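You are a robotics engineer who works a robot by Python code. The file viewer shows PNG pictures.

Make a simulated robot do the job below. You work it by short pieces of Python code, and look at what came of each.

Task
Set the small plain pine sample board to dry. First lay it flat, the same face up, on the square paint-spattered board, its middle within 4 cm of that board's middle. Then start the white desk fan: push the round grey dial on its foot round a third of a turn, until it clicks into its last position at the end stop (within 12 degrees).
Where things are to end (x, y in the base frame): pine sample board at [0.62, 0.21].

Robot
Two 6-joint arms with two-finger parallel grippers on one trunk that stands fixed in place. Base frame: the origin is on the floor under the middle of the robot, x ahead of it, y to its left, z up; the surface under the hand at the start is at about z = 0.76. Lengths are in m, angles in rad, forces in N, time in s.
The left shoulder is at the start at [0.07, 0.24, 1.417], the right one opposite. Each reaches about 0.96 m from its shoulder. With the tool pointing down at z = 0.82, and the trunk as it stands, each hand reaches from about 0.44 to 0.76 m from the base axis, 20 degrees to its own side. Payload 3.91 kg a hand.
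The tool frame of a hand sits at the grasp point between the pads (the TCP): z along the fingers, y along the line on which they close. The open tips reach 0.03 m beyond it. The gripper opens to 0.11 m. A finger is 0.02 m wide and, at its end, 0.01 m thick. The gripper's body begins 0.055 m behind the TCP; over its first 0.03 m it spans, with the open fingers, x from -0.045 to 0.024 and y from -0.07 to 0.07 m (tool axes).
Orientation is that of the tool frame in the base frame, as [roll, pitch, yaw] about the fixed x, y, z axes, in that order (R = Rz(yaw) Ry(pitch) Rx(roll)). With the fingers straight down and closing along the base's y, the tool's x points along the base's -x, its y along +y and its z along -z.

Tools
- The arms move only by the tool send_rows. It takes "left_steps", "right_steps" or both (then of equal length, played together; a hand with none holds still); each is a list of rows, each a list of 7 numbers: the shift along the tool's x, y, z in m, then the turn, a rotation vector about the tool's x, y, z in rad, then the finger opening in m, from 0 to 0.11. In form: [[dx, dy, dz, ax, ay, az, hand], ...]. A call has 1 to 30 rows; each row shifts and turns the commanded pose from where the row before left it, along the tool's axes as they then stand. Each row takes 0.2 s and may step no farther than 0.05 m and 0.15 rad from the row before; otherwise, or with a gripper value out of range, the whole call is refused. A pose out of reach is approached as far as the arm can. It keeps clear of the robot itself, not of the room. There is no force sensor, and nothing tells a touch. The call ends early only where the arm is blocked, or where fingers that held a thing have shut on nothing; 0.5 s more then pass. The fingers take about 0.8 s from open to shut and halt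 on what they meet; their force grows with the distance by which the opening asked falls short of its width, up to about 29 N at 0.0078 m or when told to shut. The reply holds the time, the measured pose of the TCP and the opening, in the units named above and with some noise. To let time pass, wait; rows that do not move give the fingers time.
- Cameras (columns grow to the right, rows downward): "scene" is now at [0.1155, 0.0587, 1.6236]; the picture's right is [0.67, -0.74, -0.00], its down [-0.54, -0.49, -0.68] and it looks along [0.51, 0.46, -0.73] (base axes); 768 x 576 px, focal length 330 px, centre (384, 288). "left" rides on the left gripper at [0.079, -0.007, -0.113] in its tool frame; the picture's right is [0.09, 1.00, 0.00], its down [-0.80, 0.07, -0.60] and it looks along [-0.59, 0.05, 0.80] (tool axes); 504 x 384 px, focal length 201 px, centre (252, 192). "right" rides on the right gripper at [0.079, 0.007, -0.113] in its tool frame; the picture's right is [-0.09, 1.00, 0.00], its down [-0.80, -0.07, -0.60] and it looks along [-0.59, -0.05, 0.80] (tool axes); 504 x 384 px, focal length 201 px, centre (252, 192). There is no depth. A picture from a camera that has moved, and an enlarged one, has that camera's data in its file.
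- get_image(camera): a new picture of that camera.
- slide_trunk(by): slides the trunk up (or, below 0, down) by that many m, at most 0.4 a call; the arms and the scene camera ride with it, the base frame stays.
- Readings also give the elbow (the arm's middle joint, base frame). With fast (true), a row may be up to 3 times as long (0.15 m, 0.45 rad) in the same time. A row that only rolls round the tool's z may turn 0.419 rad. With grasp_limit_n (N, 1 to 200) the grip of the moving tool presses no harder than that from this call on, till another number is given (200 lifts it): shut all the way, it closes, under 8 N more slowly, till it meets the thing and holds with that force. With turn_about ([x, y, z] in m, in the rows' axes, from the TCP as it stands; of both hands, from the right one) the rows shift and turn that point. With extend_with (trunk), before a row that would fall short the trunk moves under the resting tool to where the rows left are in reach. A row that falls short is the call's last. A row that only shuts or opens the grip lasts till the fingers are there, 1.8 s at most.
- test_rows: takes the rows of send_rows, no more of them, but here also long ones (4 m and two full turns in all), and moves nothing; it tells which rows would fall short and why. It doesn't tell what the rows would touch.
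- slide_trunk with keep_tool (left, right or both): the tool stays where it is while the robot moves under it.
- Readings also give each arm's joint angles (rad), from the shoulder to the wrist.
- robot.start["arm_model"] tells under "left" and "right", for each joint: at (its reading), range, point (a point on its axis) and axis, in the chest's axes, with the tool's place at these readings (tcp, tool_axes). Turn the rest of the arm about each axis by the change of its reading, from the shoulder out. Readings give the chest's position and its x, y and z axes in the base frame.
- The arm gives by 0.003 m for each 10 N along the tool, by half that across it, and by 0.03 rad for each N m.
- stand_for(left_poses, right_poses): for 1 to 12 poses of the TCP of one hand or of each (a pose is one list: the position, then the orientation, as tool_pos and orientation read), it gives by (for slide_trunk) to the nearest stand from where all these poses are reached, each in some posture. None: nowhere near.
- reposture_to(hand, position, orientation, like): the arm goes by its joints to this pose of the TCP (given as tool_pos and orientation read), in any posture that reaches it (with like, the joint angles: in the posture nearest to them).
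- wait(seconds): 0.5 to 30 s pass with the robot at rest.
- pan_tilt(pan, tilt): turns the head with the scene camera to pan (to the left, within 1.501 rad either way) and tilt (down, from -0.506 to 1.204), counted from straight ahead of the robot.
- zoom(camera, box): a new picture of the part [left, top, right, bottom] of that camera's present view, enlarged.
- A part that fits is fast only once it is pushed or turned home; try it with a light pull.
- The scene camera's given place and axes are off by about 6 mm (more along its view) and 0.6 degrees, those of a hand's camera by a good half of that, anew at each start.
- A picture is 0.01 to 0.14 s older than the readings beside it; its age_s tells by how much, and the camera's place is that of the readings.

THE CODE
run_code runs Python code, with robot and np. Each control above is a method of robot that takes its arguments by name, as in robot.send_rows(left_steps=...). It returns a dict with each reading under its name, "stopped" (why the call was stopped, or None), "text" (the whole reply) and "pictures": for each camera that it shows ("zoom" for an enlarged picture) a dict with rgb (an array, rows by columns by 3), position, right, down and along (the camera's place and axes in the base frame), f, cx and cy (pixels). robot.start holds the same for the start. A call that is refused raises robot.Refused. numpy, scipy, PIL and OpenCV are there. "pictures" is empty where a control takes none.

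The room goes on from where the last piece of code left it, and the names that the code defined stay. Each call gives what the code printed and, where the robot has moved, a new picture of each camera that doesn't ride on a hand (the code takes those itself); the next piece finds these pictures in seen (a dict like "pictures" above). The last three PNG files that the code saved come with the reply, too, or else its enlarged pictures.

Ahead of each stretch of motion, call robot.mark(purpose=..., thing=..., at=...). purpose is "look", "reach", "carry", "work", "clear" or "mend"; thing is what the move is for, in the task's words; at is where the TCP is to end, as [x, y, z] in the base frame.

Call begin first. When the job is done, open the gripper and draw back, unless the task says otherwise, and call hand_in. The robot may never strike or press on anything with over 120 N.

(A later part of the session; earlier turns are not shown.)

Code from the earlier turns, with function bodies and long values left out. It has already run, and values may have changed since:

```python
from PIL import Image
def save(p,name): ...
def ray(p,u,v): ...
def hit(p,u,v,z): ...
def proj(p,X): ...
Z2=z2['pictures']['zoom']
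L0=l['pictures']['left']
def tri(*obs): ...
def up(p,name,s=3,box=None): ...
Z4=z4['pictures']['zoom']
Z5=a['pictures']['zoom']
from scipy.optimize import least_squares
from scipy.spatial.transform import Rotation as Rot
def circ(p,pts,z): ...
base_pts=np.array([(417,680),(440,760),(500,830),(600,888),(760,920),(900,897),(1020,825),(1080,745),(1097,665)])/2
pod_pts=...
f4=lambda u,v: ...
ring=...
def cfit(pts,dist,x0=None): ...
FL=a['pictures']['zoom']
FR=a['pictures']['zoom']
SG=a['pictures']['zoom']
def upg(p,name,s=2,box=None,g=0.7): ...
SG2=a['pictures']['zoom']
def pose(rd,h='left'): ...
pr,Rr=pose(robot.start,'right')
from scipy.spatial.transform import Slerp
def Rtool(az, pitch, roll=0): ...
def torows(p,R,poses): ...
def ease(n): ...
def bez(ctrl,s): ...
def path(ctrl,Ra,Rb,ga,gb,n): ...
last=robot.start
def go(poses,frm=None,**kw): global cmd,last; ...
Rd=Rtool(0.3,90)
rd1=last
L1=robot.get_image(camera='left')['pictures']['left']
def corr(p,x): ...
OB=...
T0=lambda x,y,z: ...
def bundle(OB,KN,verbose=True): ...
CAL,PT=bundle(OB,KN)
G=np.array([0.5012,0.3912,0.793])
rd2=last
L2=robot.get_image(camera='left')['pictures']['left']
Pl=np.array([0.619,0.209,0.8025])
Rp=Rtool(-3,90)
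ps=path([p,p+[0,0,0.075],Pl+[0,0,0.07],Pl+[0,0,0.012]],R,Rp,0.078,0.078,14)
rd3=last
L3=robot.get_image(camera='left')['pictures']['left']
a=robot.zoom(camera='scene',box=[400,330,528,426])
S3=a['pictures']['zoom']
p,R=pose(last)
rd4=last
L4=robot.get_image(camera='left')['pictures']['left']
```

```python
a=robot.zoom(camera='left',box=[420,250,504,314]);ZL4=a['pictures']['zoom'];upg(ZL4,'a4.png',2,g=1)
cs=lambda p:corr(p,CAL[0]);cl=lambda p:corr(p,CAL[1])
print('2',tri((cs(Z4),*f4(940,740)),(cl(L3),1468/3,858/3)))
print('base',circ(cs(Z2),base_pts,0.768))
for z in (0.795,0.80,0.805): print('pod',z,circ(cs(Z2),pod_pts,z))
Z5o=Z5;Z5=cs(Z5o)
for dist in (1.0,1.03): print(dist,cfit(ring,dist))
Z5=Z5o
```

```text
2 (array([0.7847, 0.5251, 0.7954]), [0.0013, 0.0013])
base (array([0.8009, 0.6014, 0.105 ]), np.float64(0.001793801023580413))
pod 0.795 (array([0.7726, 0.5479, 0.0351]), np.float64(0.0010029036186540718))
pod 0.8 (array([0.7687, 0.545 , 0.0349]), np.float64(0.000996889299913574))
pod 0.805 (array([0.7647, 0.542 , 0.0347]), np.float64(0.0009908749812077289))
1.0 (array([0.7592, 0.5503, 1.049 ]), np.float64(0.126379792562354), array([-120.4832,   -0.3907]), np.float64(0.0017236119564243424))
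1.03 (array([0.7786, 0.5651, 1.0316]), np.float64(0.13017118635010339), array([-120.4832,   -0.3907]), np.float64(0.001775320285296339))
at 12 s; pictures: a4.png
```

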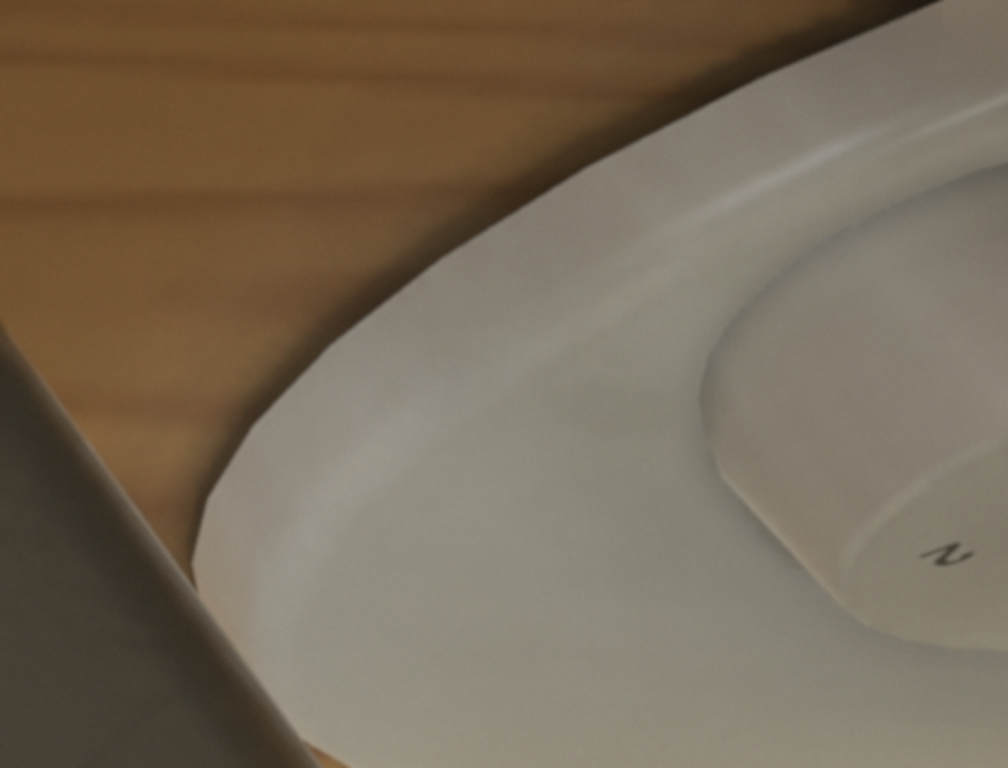

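```python
import cv2
def u2(a):a=np.radians(a);return np.array([np.cos(a),np.sin(a),0])
# dial dims from the scene zoom
zp=0.798;c,_=circ(cs(Z2),pod_pts,zp);D=np.array([c[0],c[1],0]);print(D)
cyl_bot=[f4(*x) for x in [(183,690),(215,765),(290,830),(390,868),(480,877),(590,860),(690,805),(745,720)]]
cyl_top=[f4(*x) for x in [(205,460),(240,390),(320,338),(560,312),(650,345),(720,410),(748,480),(500,684),(300,615)]]
for z in (0.798,0.80):print('cb',z,circ(cs(Z4),cyl_bot,z))
for z in (0.812,0.814,0.816):print('ct',z,circ(cs(Z4),cyl_top,z))
for z in (0.822,0.824,0.826):
    Q=np.array([hit(cs(Z4),*f4(*x),z) for x in [(325,178),(463,143),(655,503),(508,540)]]);print(z,Q.mean(0),[round(np.linalg.norm(Q[i]-Q[i-1]),4) for i in range(4)])
AM=robot.start['arm_model']['left']
def fk(q,rd=None):
    rd=rd or last
    R=np.eye(3);t=np.zeros(3);pts=[]
    for i in range(7):
        ax=np.array(AM['axis'][i]);P=np.array(AM['point'][i]);pts.append(R@P+t)
        if not ax.any():continue
        Ri=Rot.from_rotvec(ax/np.linalg.norm(ax)*(q[i]-AM['at'][i])).as_matrix()
        t=t+R@(P-Ri@P);R=R@Ri
    C=np.array(rd['chest axes']).T;c=np.array(rd['chest position'])
    return c+C@(R@np.array(AM['tcp'])+t),C@R@np.array(AM['tool_axes']).T,[c+C@x for x in pts]
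print(fk(last['left_joint angles'])[0],last['left_tool_pos'])
def ik(p,R,q0):
    def r(q):
        a,B,_=fk(q);return np.r_[a-p,0.2*Rot.from_matrix(B@R.T).as_rotvec(),1e-4*(q-q0)]
    s=least_squares(r,q0);return s.x,np.abs(s.fun[:6]).max()
# cage as a solid of revolution
CC=np.array([0.779,0.565,1.031]);nf=u2(-120.5)
prof=[(0.134,0.0),(0.134,0.005),(0.125,0.018),(0.11,0.032),(0.083,0.044),(0.04,0.048),(0,0.05)]
prof=np.array([np.array(a)+(np.array(b)-a)*s for a,b in zip(prof,prof[1:]) for s in np.linspace(0,1,6)])
CAGE=np.array([CC+nf*h*sg+r*(np.cos(t)*u2(-30.5)+np.sin(t)*np.array([0,0,1])) for r,h in prof for sg in (1,-1) for t in np.linspace(0,2*np.pi,120)])
def boxd(p,R,lo,hi,P):
    L=(P-p)@R;return np.linalg.norm(np.maximum(0,np.maximum(np.array(lo)-L,L-np.array(hi))),axis=1).min()
def clear(p,R):return round(boxd(p,R,[-.045,-.07,-.22],[.045,.07,-.055],CAGE),3),round(boxd(p,R,[-.01,-.02,-.055],[.01,.02,.03],CAGE),3)
def pushpose(prog,az,pitch,r=0.011,back=0.0,zlow=0.816,ztop=0.824,w=0.004,phi0=239.5):
    ph=phi0-prog;K=D+r*u2(ph)+(w+back)*u2(ph+90);K[2]=zlow
    K=K-u2(az)*(ztop-zlow)*np.tan(np.radians(pitch))
    R=Rtool(az,pitch);return K-R@np.array([0.01,0.01,0.03]),R
q=np.array(last['left_joint angles'])
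for pitch in (35,40,45):
  for prog,az in ((0,45),(0,30),(60,35),(120,25)):
    p,R=pushpose(prog,az,pitch);qq,e=ik(p,R,np.array([0.6,0.3,0,0.6,0,-0.5,0]));print(pitch,prog,az,p,clear(p,R),qq,round(e,4))
```

```text
[0.7702 0.5461 0.    ]
cb 0.798 (array([0.7706, 0.5461, 0.0157]), np.float64(4.799174470610651e-05))
cb 0.8 (array([0.769 , 0.5449, 0.0157]), np.float64(4.7876208175706356e-05))
ct 0.812 (array([0.7711, 0.5462, 0.0148]), np.float64(0.0005817179291796749))
ct 0.814 (array([0.7695, 0.545 , 0.0147]), np.float64(0.0005802934822389284))
ct 0.816 (array([0.7679, 0.5438, 0.0147]), np.float64(0.0005788690353511726))
0.822 [0.7722 0.5472 0.822 ] [np.float64(0.0294), np.float64(0.0082), np.float64(0.0295), np.float64(0.0086)]
0.824 [0.7705 0.546  0.824 ] [np.float64(0.0293), np.float64(0.0082), np.float64(0.0294), np.float64(0.0085)]
0.826 [0.7689 0.5448 0.826 ] [np.float64(0.0293), np.float64(0.0081), np.float64(0.0293), np.float64(0.0085)]
[0.6173 0.2085 0.8047] [0.6175, 0.2083, 0.8008]
35 0 45 [0.7579 0.5103 0.8414] (np.float64(0.037), np.float64(0.063)) [ 0.673   0.2185 -0.      0.452  -0.8914 -0.5236  1.3699] 0.0
35 0 30 [0.7519 0.5137 0.8414] (np.float64(0.026), np.float64(0.06)) [ 0.5592  0.2792  0.      0.6253 -0.4638 -0.3541  0.8509] 0.0
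35 60 35 [0.7449 0.52   0.8414] (np.float64(0.032), np.float64(0.061)) [ 0.5544  0.2725  0.      0.6369 -0.5842 -0.4206  1.0104] 0.0
35 120 25 [0.7434 0.5344 0.8414] (np.float64(0.019), np.float64(0.054)) [ 0.5347  0.3283 -0.      0.6384 -0.1622 -0.2871  0.5379] 0.0
40 0 45 [0.7587 0.5111 0.8429] (np.float64(0.029), np.float64(0.06)) [ 0.687   0.2302 -0.      0.468  -0.6785 -0.5621  1.1744] 0.0
40 0 30 [0.753  0.5143 0.8429] (np.float64(0.018), np.float64(0.057)) [ 0.5811  0.2877  0.      0.6289 -0.2639 -0.4374  0.6591] 0.0
40 60 35 [0.7459 0.5207 0.8429] (np.float64(0.025), np.float64(0.058)) [ 0.5748  0.2824  0.      0.6425 -0.3811 -0.4914  0.8197] 0.0
40 120 25 [0.7445 0.5348 0.8429] (np.float64(0.012), np.float64(0.049)) [ 0.5579  0.3356  0.      0.6409 -0.0106 -0.389   0.3891] 0.0
45 0 45 [0.7595 0.5119 0.8443] (np.float64(0.022), np.float64(0.057)) [ 0.7136  0.2418 -0.      0.4566 -0.5092 -0.6066  1.0223] 0.0
45 0 30 [0.7539 0.5149 0.8443] (np.float64(0.011), np.float64(0.053)) [ 0.6124  0.2954 -0.      0.6126 -0.1335 -0.5209  0.5343] 0.0
45 60 35 [0.7468 0.5213 0.8443] (np.float64(0.018), np.float64(0.054)) [ 0.6042  0.2917 -0.      0.6288 -0.2362 -0.5653  0.6852] 0.0
45 120 25 [0.7455 0.5353 0.8443] (np.float64(0.005), np.float64(0.044)) [ 0.5906  0.3417  0.      0.6237  0.0771 -0.4852  0.3002] 0.0
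at 12 s; pictures: none, as the robot has not moved
```

```python
PITCH=38
pS,RS=pushpose(0,40,PITCH,back=0.008)
M=np.array([0.718,0.435,0.862])
p,R=pose(last)
n=18;sl=Slerp([0,1],Rot.from_matrix([R,RS]));ps=[]
sm=lambda x:(lambda t:t*t*(3-2*t))(float(np.clip(x,0,1)))
for i,s in enumerate(ease(n)):
    q=bez([p,p+[0,0,0.05],p+[0,0,0.09],M+[-0.045,-0.09,0.02],M],s)
    k=sm((i+1-3)/(n-3))
    ps.append((q,sl(k).as_matrix(),0.106*(1-float(np.clip((i+1-6)/10,0,1)))))
for q,Q,g in ps[:8]:print(q,q+Q@[0,0,0.03],round(g,3))
rows=np.array(torows(p,R,ps));print(np.linalg.norm(rows[:,:3],axis=1).max(),np.linalg.norm(rows[:,3:6],axis=1).max(),min(clear(q,Q)[0] for q,Q,g in ps))
t=robot.test_rows(left_steps=torows(p,R,ps+[(pS,RS,0)]+[(*pushpose(a,40-13*a/120,PITCH),0) for a in (0,30,60,90,120)]));print(t['text'])
if 'every row is in reach' in t['text']:
    robot.mark(purpose='reach',thing='round grey dial',at=list(map(float,pS)))
    go(ps);rd5=last
    L5=robot.get_image(camera='left')['pictures']['left'];upg(L5,'l5.png',3,g=0.9)
```

```text
[0.6175 0.2083 0.8026] [0.6176 0.2085 0.7726] 0.106
[0.6175 0.2083 0.8076] [0.6176 0.2085 0.7776] 0.106
[0.6176 0.2085 0.8152] [0.6177 0.2087 0.7852] 0.106
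[0.6179 0.2093 0.8248] [0.6183 0.2096 0.7948] 0.106
[0.6188 0.2116 0.8354] [0.6202 0.2122 0.8055] 0.106
[0.6208 0.2164 0.8463] [0.6236 0.2176 0.8164] 0.106
[0.6244 0.225  0.8563] [0.6289 0.227  0.8267] 0.095
[0.6299 0.2383 0.8648] [0.6365 0.2413 0.8357] 0.085
0.03062346338321868 0.11545796906465972 0.096
every row is in reach
t: 15.7
left_tool_pos: [0.72, 0.4363, 0.8608]
left_orientation: [-3.127, 0.903, -2.43]
left_finger_gap: 0.0
left_joint angles: [0.412, 0.162, 0.0, 1.005, -0.565, -0.749, 0.981]
left_elbow: [0.2515, 0.3068, 1.0543]
right_tool_pos: [0.4736, -0.2404, 0.9575]
right_orientation: [-3.14, 0.002, 3.141]
right_finger_gap: 0.1101
right_joint angles: [0.119, -0.002, 0.0, 1.899, -0.003, -2.012, -0.002]
right_elbow: [0.141, -0.2389, 1.0099]
left joints allow a turn about the tool's z of: [3.84, -1.92]
trunk travel left (down, up): [-0.912, 0.028]
chest position: [0.0034, 0.002, 1.4156]
chest axes: [[1.0, 0.0, -0.0027], [0.0, 1.0, -0.0003], [0.0027, 0.0003, 1.0]]
head pan, tilt: [0.731, 0.813]
stopped None err [ 0.002   0.0013 -0.0012] [-0.0098 -0.0024  0.002 ]
at 16 s; pictures: scene, l5.png
```

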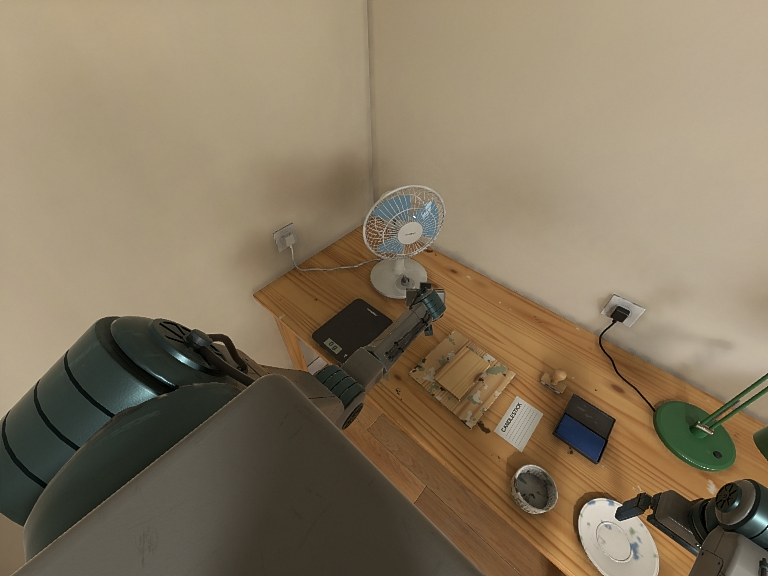

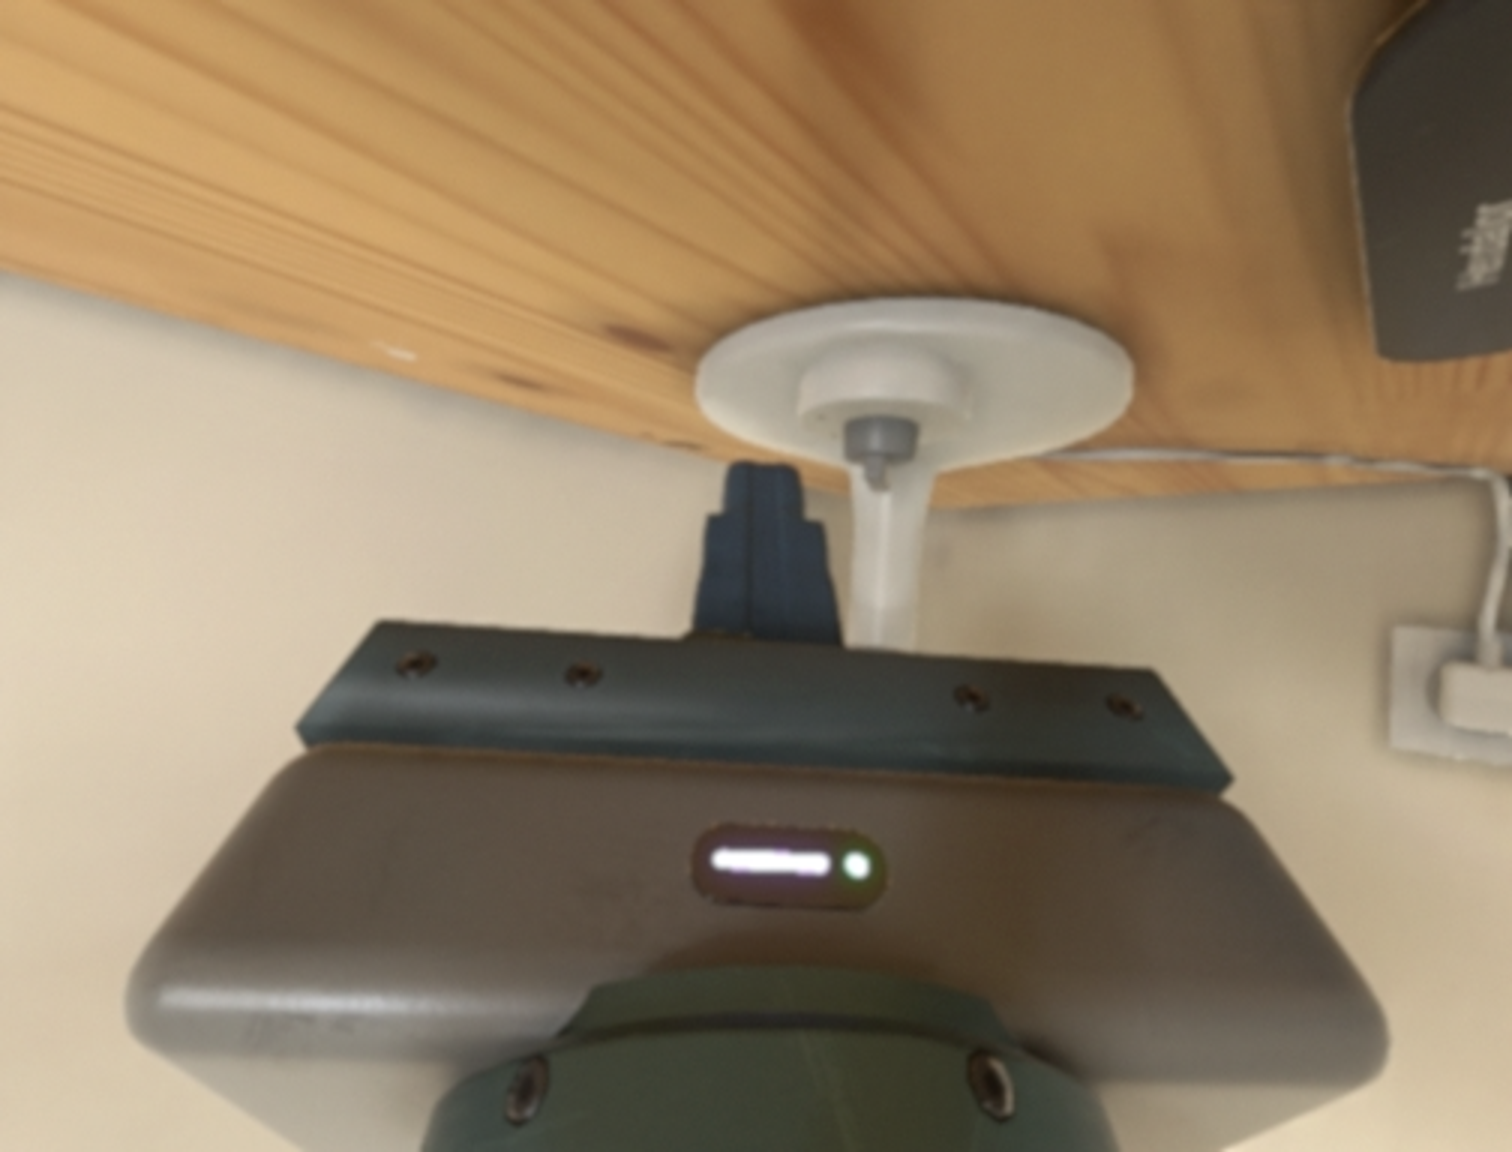

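```python
a=robot.zoom(camera='left',box=[232,115,316,179]);ZL5=a['pictures']['zoom']
def overlay(p,name,D,zp,phi,rd=None,s=3,g=0.8,flip=False):
    im=(255*(np.asarray(p['rgb'])/255.)**g).astype(np.uint8);im=cv2.resize(im,None,fx=s,fy=s,interpolation=cv2.INTER_CUBIC)
    def poly(P,col):cv2.polylines(im,[np.int32([proj(p,x)*s*16 for x in P])],True,col,1,cv2.LINE_AA,4)
    ez=np.array([0,0,1.])
    for r,z in ((0.035,zp),(0.0157,zp),(0.0148,zp+.015)):poly([D+r*u2(t)+z*ez for t in range(0,360,10)],(255,0,0))
    for z in (zp+.015,zp+.026):poly([D+a*u2(phi)+b*u2(phi+90)+z*ez for a,b in ((.0147,.0041),(.0147,-.0041),(-.0147,-.0041),(-.0147,.0041))],(0,255,0))
    if rd:
        q,Q=pose(rd);poly([q+Q@[a,b,0.03] for a,b in ((.01,.01),(.01,-.01),(-.01,-.01),(-.01,.01))],(255,255,0))
    Image.fromarray(im[::-1,::-1] if flip else im).save(name)
overlay(cl(ZL5),'o5.png',D,zp,239.5,rd5);upg(ZL5,'z5.png',3,g=0.8)
a=robot.zoom(camera='scene',box=[395,325,535,430]);S5=a['pictures']['zoom'];upg(S5,'s5.png',1,g=0.9)
```

```text
at 16 s; pictures: o5.png, z5.png, s5.png
```

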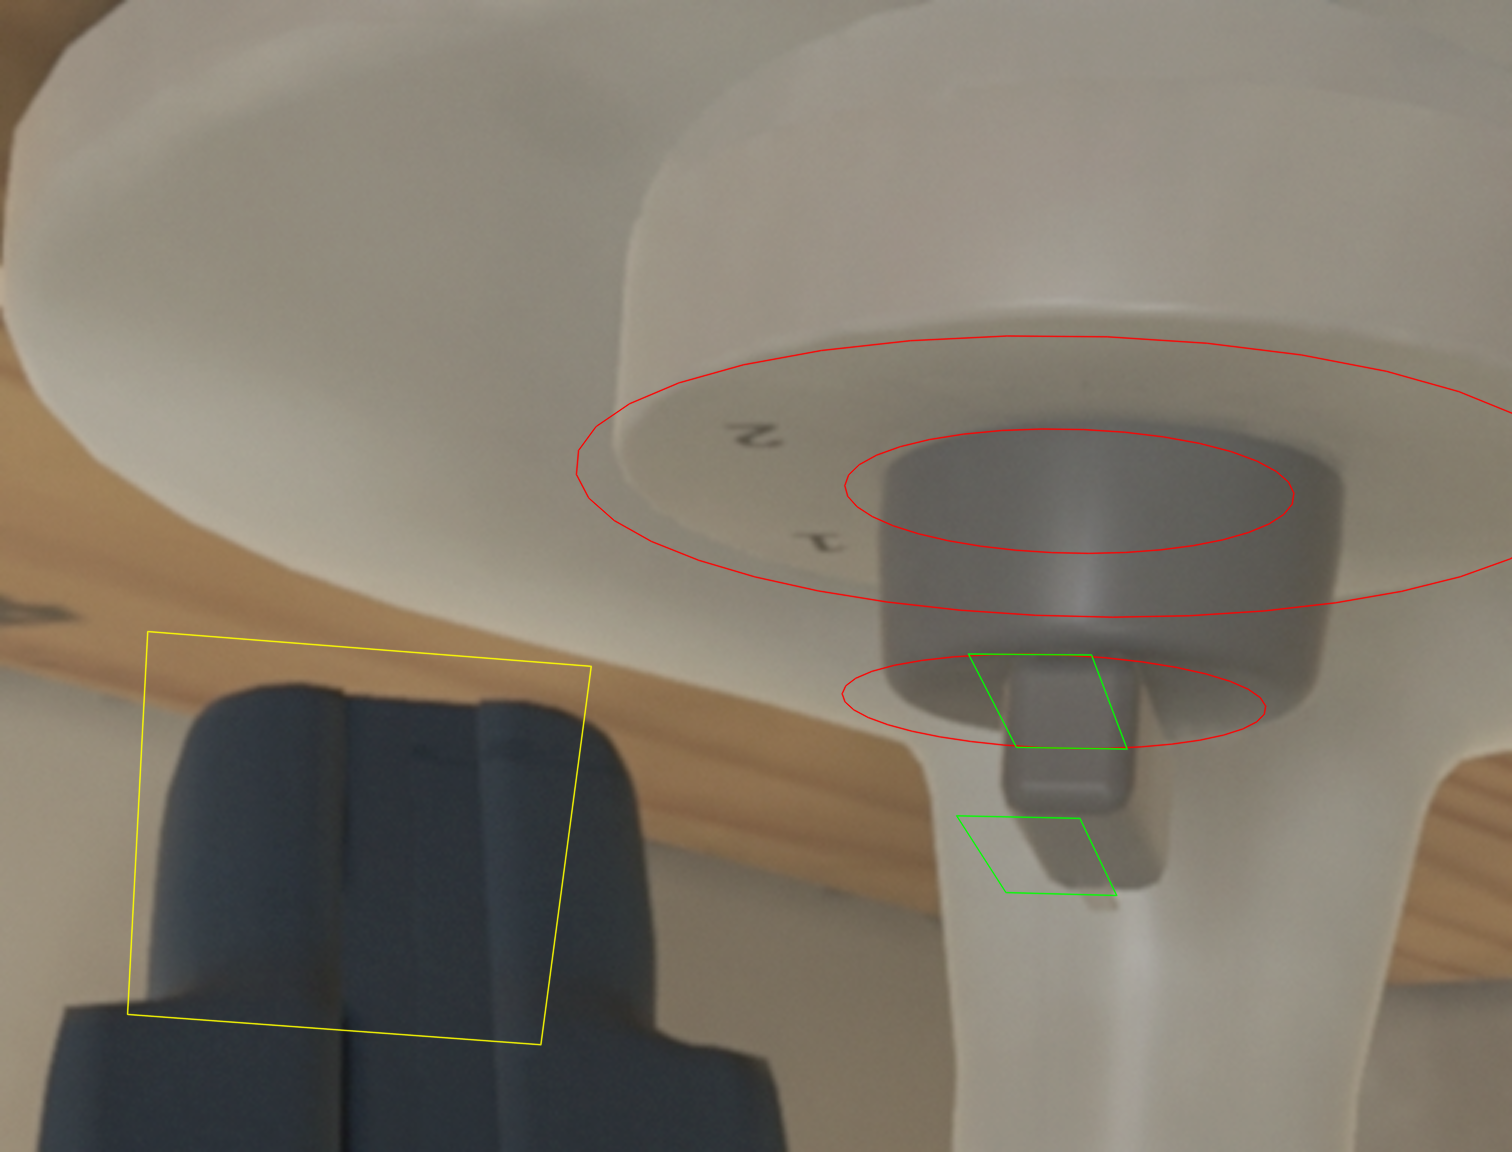

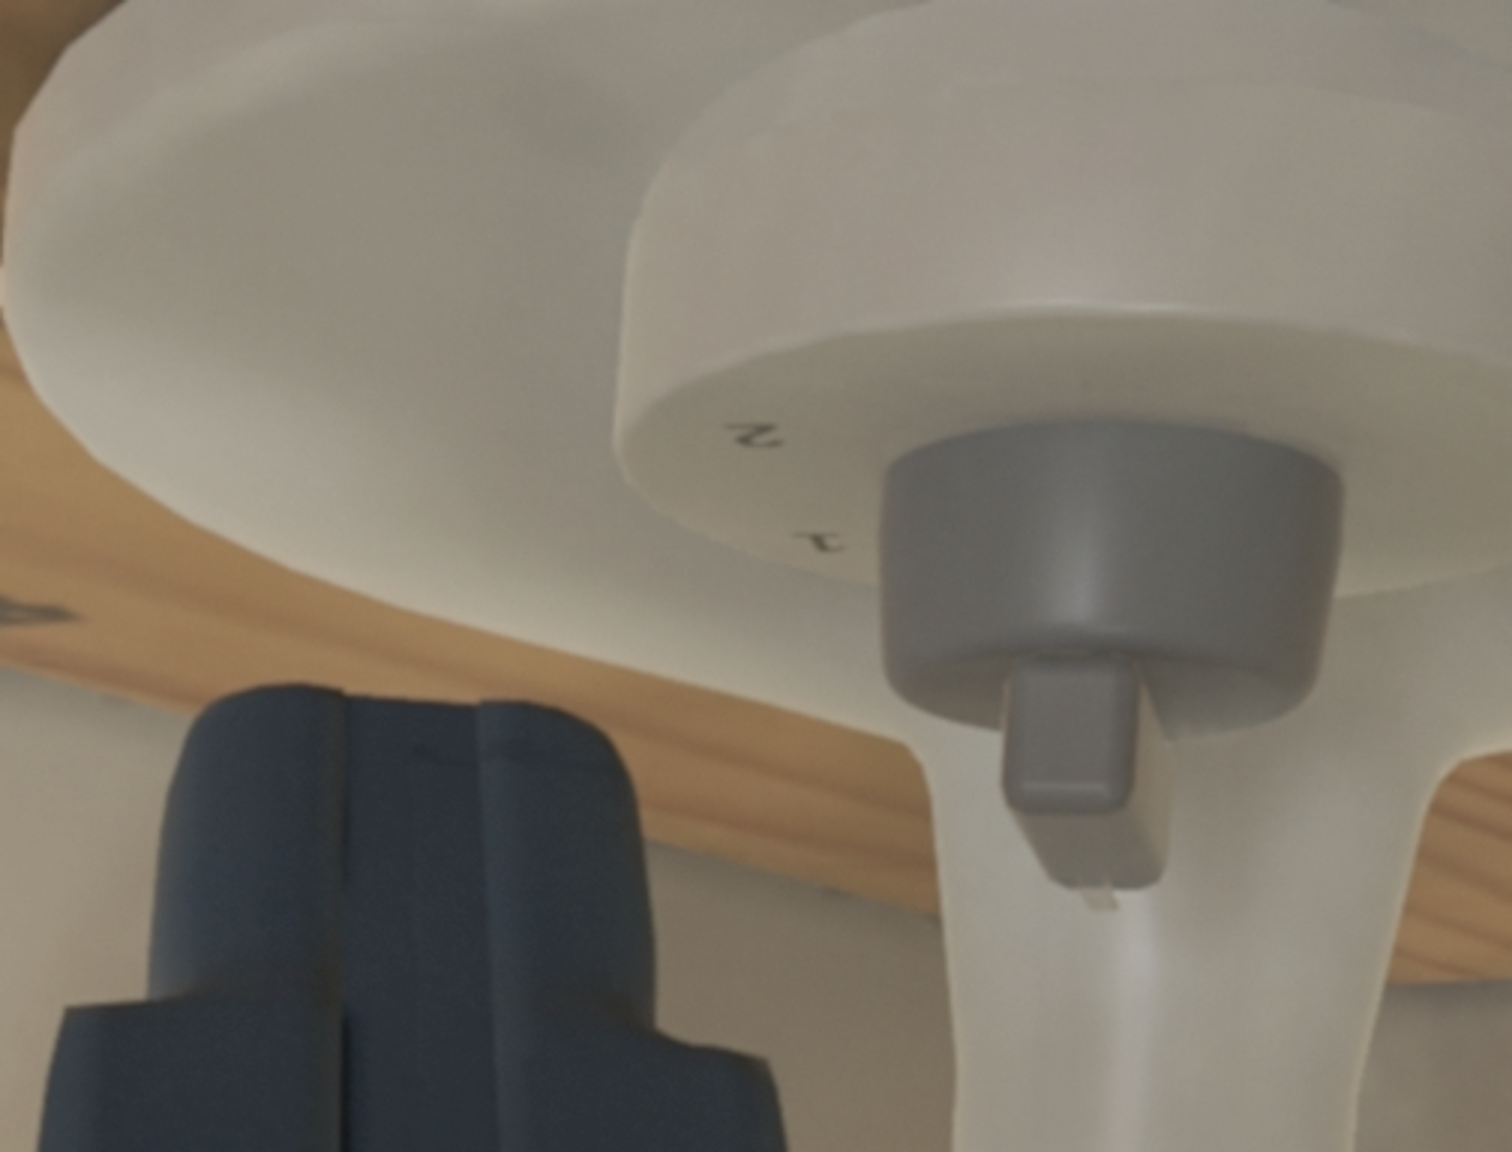

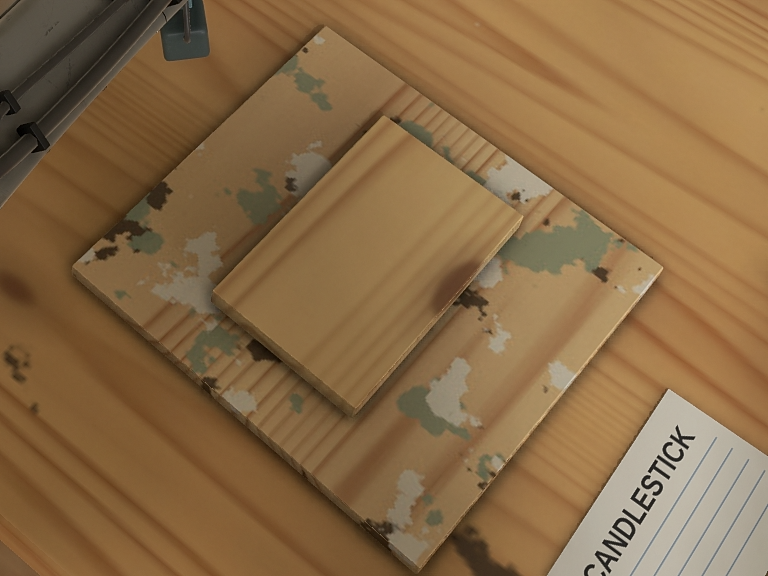

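```python
def camB(p):
    B=np.column_stack([p['right'],p['down'],p['along']]);U,_,V=np.linalg.svd(B);return U@V
TB=[];Tp=[]
for rd,P in ((robot.start,L0),(rd1,L1),(rd2,L2),(rd3,L3),(rd4,L4),(rd5,L5),(rd5,ZL5)):
    q,Q=pose(rd);Tp.append(Q.T@(P['position']-q));TB.append(Q.T@camB(P));print(Tp[-1],Rot.from_matrix(TB[-1]).as_rotvec(),P['position'])
Tp0=np.mean(Tp[:3],0);TB0=Rot.from_matrix(TB[:3]).mean().as_matrix()
def toolof(P):
    Q=camB(P)@TB0.T;return np.array(P['position'])-Q@Tp0,Q
def rdof(P):
    q,Q=toolof(P);return {'left_tool_pos':q,'left_orientation':Rot.from_matrix(Q).as_euler('xyz')}
print(rdof(ZL5),rdof(robot.get_image(camera='left')['pictures']['left']))
overlay(cl(ZL5),'o5.png',D,zp,239.5,rdof(ZL5))
P=np.array([hit(cs(S5),u,v,0.782) for u,v in [(385,115),(522,216),(355,406),(213,293)]]);print('pine',P.mean(0))
P=np.array([hit(cs(S5),u,v,0.770) for u,v in [(324,25),(662,268),(419,566),(72,267)]]);print('board',P.mean(0))
```

```text
[ 0.0797 -0.0098 -0.1115] [-0.5133 -0.4712  1.4284] [0.3153 0.5675 1.1465]
[ 0.0795 -0.0088 -0.114 ] [-0.5158 -0.4733  1.4276] [0.4179 0.3785 0.9591]
[ 0.0803 -0.008  -0.113 ] [-0.5151 -0.4709  1.4311] [0.4209 0.3825 0.9062]
[ 0.0795 -0.0087 -0.1122] [-0.5111 -0.47    1.4263] [0.5391 0.2053 0.9283]
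[ 0.0776 -0.0086 -0.1118] [-0.5124 -0.4728  1.4292] [0.5393 0.2029 0.9124]
[ 0.0804 -0.0076 -0.1159] [-0.5144 -0.4746  1.4289] [0.6172 0.3398 0.8695]
[ 0.0804 -0.0076 -0.1159] [-0.5144 -0.4746  1.4289] [0.6172 0.3398 0.8695]
{'left_tool_pos': array([0.7173, 0.4353, 0.8625]), 'left_orientation': array([-3.1262,  0.9047, -2.4313])} {'left_tool_pos': array([0.7173, 0.4353, 0.8625]), 'left_orientation': array([-3.1262,  0.9047, -2.4313])}
pine [0.6193 0.2088 0.782 ]
board [0.6183 0.2082 0.77  ]
at 16 s; pictures: o5.png
```

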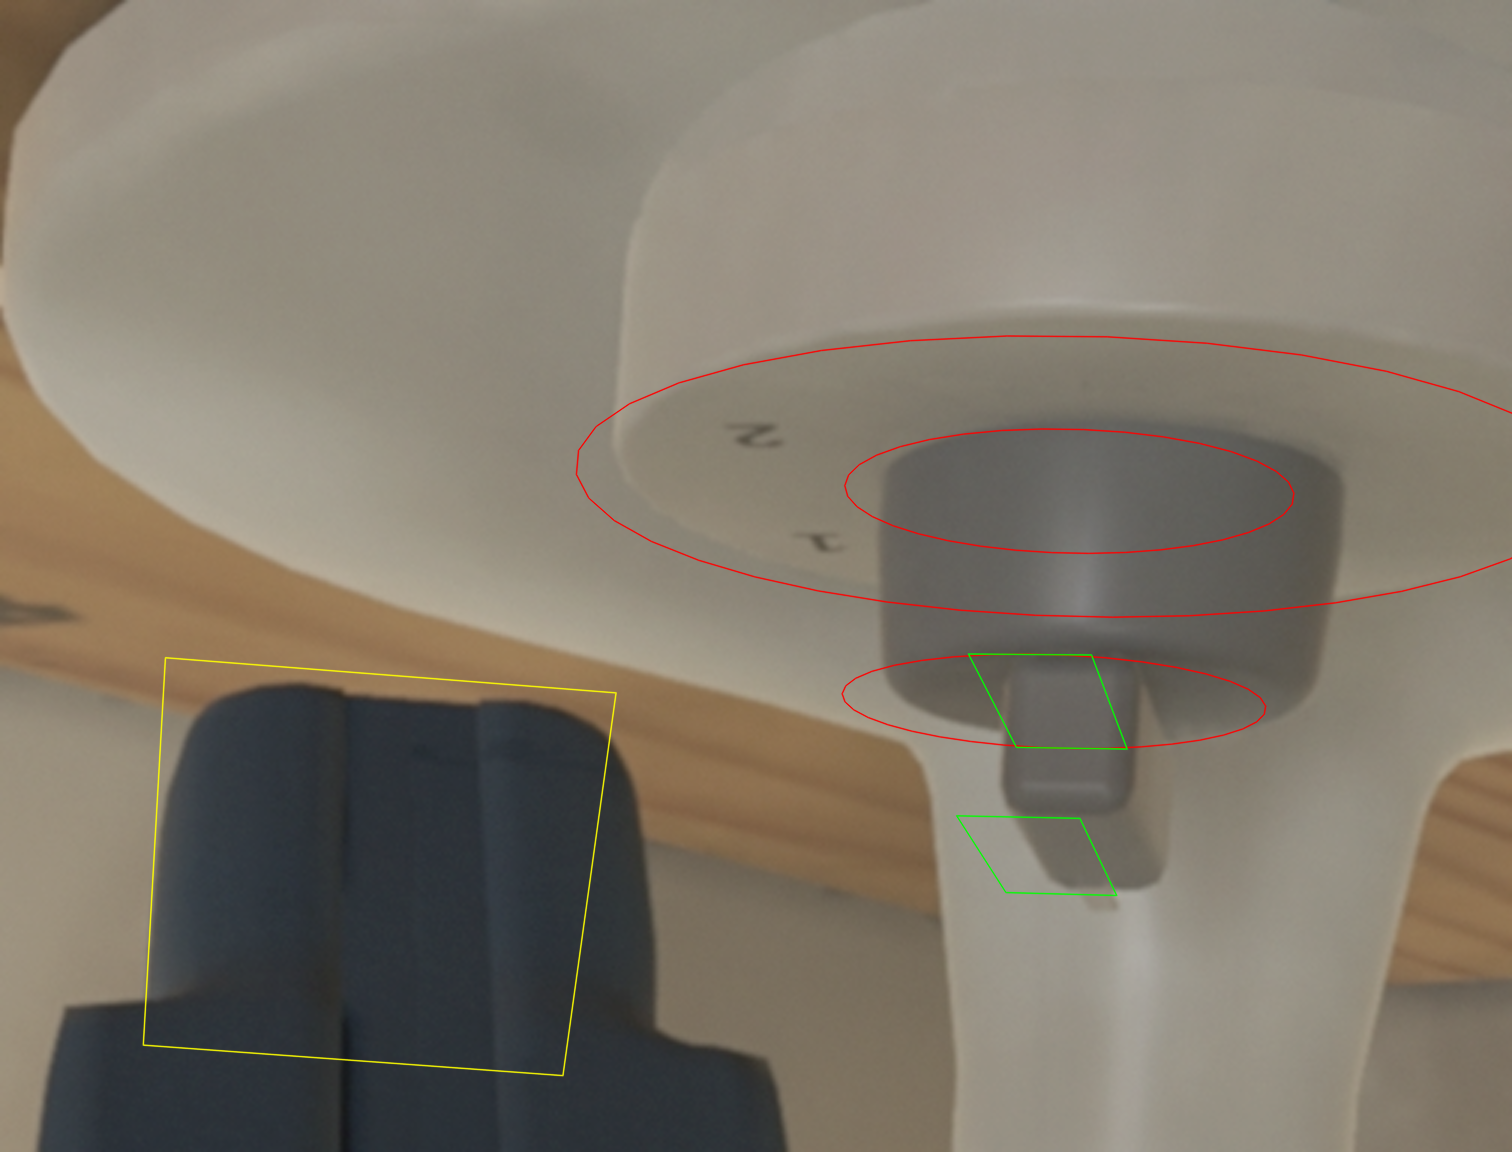

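```python
Tp0=np.array([0.0794,-0.0080,-0.113]);TB0=Rot.from_matrix(TB[:6]).mean().as_matrix()
def TT(P,x,y,z):q,Q=toolof(P);return q+Q@np.array([x,y,z])
KN=[('l',FL,579/1.5,75/1.5,TT(FL,.01,-.055,.03)),('l',FL,602/1.5,265/1.5,TT(FL,-.01,-.055,.03)),
('l',FR,962/1.5-504,84/1.5,TT(FR,.01,.055,.03)),('l',FR,904/1.5-504,262/1.5,TT(FR,-.01,.055,.03)),
('l',ZL5,412/3,701/3,TT(ZL5,.01,0,.03)),
('s',SG,653/2,784/2,TT(FL,.01,.055,.03)),('s',SG,723/2,737/2,TT(FL,-.01,.055,.03)),
('s',SG2,246/2,620/2,pr+Rr@np.array([0.01,0.055,0.03]))]
OB['n2']=[('s',Z4,*f4(940,740)),('l',ZL4,948/2,554/2),('l',ZL5,754/3,435/3)]
OB['n1']=[('s',Z4,*f4(765,415)),('l',ZL5,820/3,541/3)]
OB['mark']=[('s',Z4,*f4(397,140)),('l',ZL5,1102/3,910/3)]
OB['sp1'].append(('l',L2,1043/3,101/3));OB['sp2'].append(('l',L2,947/3,120/3))
OB['card1']+=[('l',L3,321/3,562/3),('l',L4,197/2,391/2)];OB['card2']+=[('l',L3,97/3,95/3),('l',L4,23/2,61/2)]
CAL,PT=bundle(OB,KN)
for c,p,u,v,P in KN[:5]:print((proj(cl(p),P)-[u,v])/p['f']*0.16)
zp=(PT['n1'][2]+PT['n2'][2])/2;c,_=circ(cs(Z4),cyl_bot,zp);D=np.array([c[0],c[1],0]);print(zp,c)
overlay(cl(ZL5),'o5.png',D,zp,239.5,rdof(ZL5))
```

```text
[[ 0.0055  0.     -0.0059  0.006  -0.0064  0.002 ]
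 [-0.0004  0.0016 -0.0056 -0.0012 -0.0002  0.0004]
 [-0.0026 -0.0004  0.0057  0.0009 -0.0055 -0.0005]] cost 47.32984425845963 134 3.004001837584588
pNR [0.4251 0.3441 0.7711] [0.0004 0.0004 0.0013]
pNL [0.4244 0.4339 0.7699] [0.0004 0.0005 0.0013]
pFL [0.5733 0.4349 0.7735] [0.0011 0.0006 0.0015]
pFR [0.5731 0.3447 0.7742] [0.0012 0.0005 0.0017]
sp1 [0.4094 0.4374 0.7609] [0.0004 0.0005 0.0012]
sp2 [0.4141 0.4196 0.7609] [0.0004 0.0004 0.0013]
d1 [0.4406 0.519  0.7792] [0.0005 0.0007 0.0011]
d2 [0.416  0.5187 0.7794] [0.0004 0.0007 0.001 ]
bNL [0.5134 0.3228 0.7695] [0.0007 0.0005 0.0014]
bNR [0.5016 0.1046 0.7685] [0.0008 0.0006 0.0014]
bFR [0.7184 0.0917 0.7706] [0.001  0.0007 0.0012]
card1 [0.6626 0.0588 0.7628] [0.0007 0.0006 0.001 ]
card2 [0.5365 0.058  0.7616] [0.0004 0.0006 0.0009]
n2 [0.7832 0.5239 0.7942] [0.0014 0.0016 0.0008]
n1 [0.7949 0.5461 0.7957] [0.0016 0.0018 0.001 ]
mark [0.7751 0.558  0.8235] [0.0012 0.0016 0.0008]
[ 0.0012 -0.    ]
[0.0012 0.0006]
[-0.0008 -0.0001]
[-0.001   0.0004]
[ 0.0001 -0.0001]
0.7949488572891972 [0.7689 0.5462 0.0157]
at 16 s; pictures: o5.png
```

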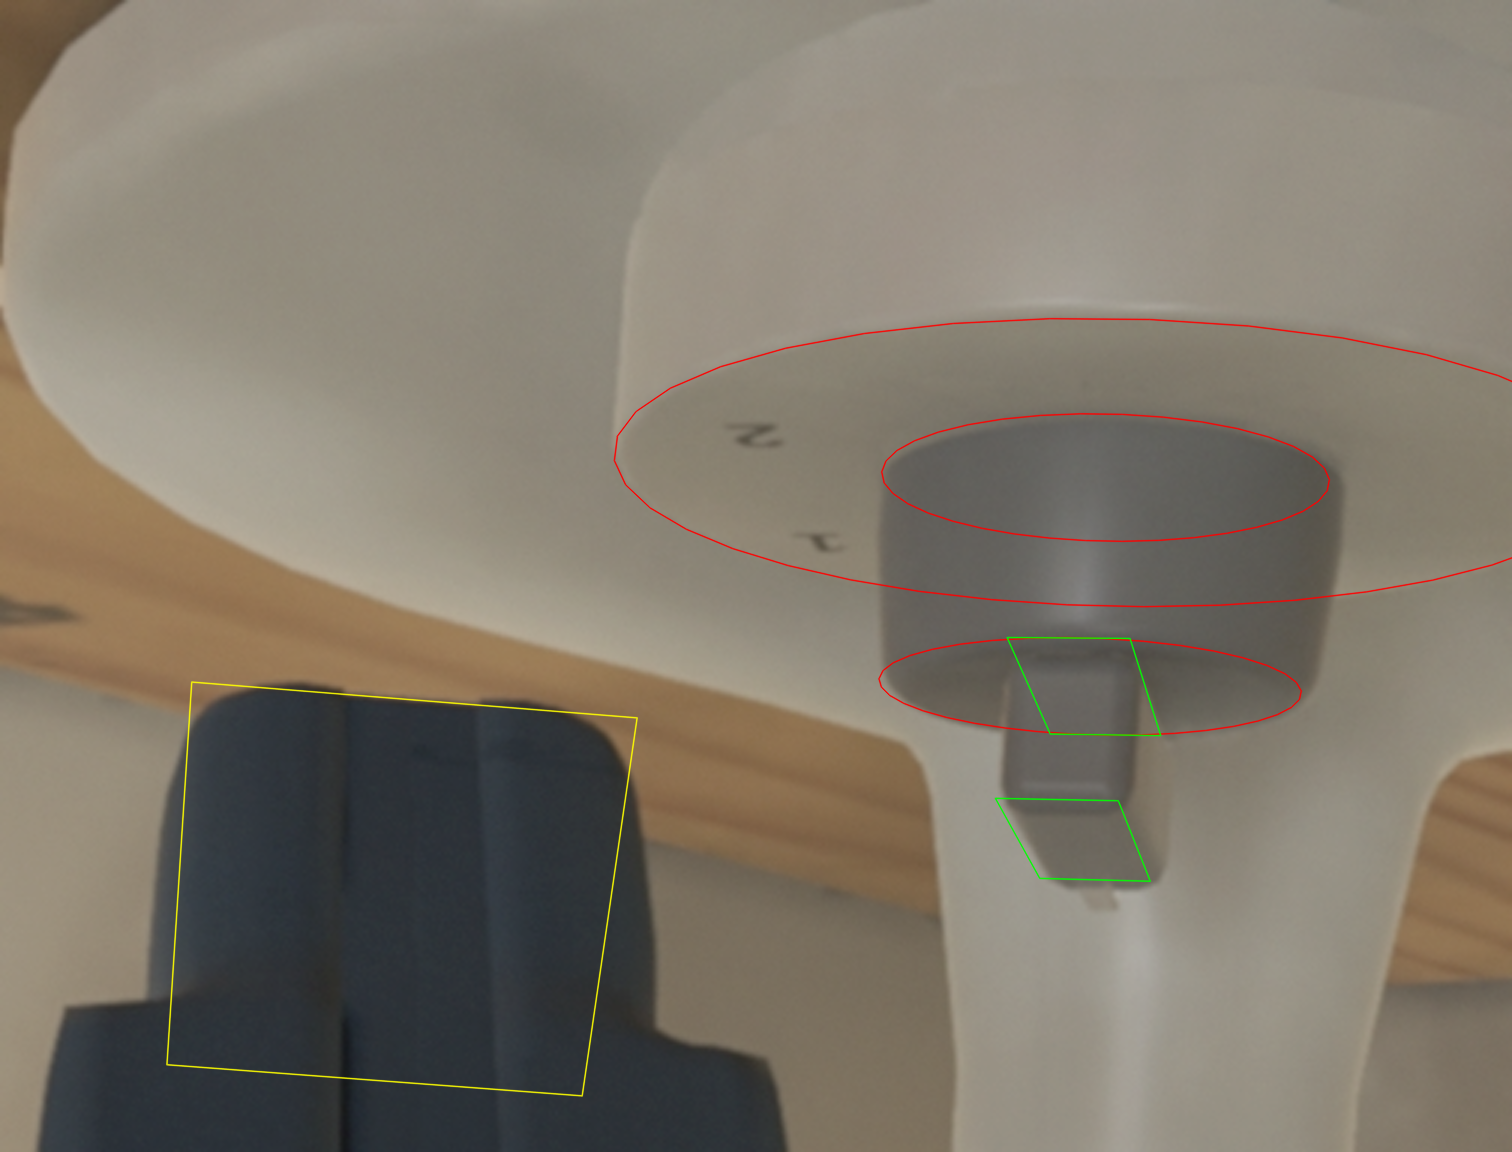

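```python
D=np.array([0.7685,0.5464,0]);zp=0.7955
pS,RS=pushpose(0,40,PITCH,back=0.008,zlow=0.8145,ztop=0.8215)
p,R=toolof(ZL5);print(p,pS)
robot.mark(purpose='reach',thing='round grey dial',at=list(map(float,pS)))
go(path([p,pS+[-0.005,-0.03,0.006],pS],R,RS,0,0,8),frm=(p,R));rd6=last
L6=robot.get_image(camera='left')['pictures']['left']
a=robot.zoom(camera='left',box=[228,112,340,197]);ZL6=a['pictures']['zoom']
print(rdof(L6),rdof(ZL6))
overlay(cl(ZL6),'o6.png',D,zp,239.5,rdof(ZL6));upg(ZL6,'z6.png',3,g=0.8)
a=robot.zoom(camera='scene',box=[336,222,464,318]);S6=a['pictures']['zoom'];upg(S6,'s6.png',1,g=0.9)
```

```text
[0.7177 0.4346 0.8621] [0.7621 0.5084 0.8408]
t: 18.5
left_tool_pos: [0.7637, 0.5083, 0.84]
left_orientation: [3.139, 0.904, -2.445]
left_finger_gap: 0.0
left_joint angles: [0.656, 0.237, 0.0, 0.51, -0.656, -0.494, 1.101]
left_elbow: [0.3301, 0.3355, 1.115]
right_tool_pos: [0.4756, -0.2398, 0.9572]
right_orientation: [-3.14, 0.002, 3.141]
right_finger_gap: 0.1101
right_joint angles: [0.117, -0.002, 0.0, 1.899, -0.003, -2.012, -0.002]
right_elbow: [0.141, -0.2389, 1.0099]
left joints allow a turn about the tool's z of: [4.014, -1.92]
trunk travel left (down, up): [-0.912, 0.028]
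chest position: [0.0037, 0.0023, 1.4156]
chest axes: [[1.0, 0.0, -0.0029], [0.0, 1.0, -0.0006], [0.0029, 0.0006, 1.0]]
head pan, tilt: [0.731, 0.813]
stopped None err [ 0.0016 -0.0001 -0.0008] [-0.0011  0.0038  0.0005]
{'left_tool_pos': array([0.7632, 0.5101, 0.8403]), 'left_orientation': array([ 3.1367,  0.9034, -2.4455])} {'left_tool_pos': array([0.7632, 0.5101, 0.8403]), 'left_orientation': array([ 3.1367,  0.9034, -2.4455])}
at 19 s; pictures: scene, o6.png, z6.png, s6.png
```

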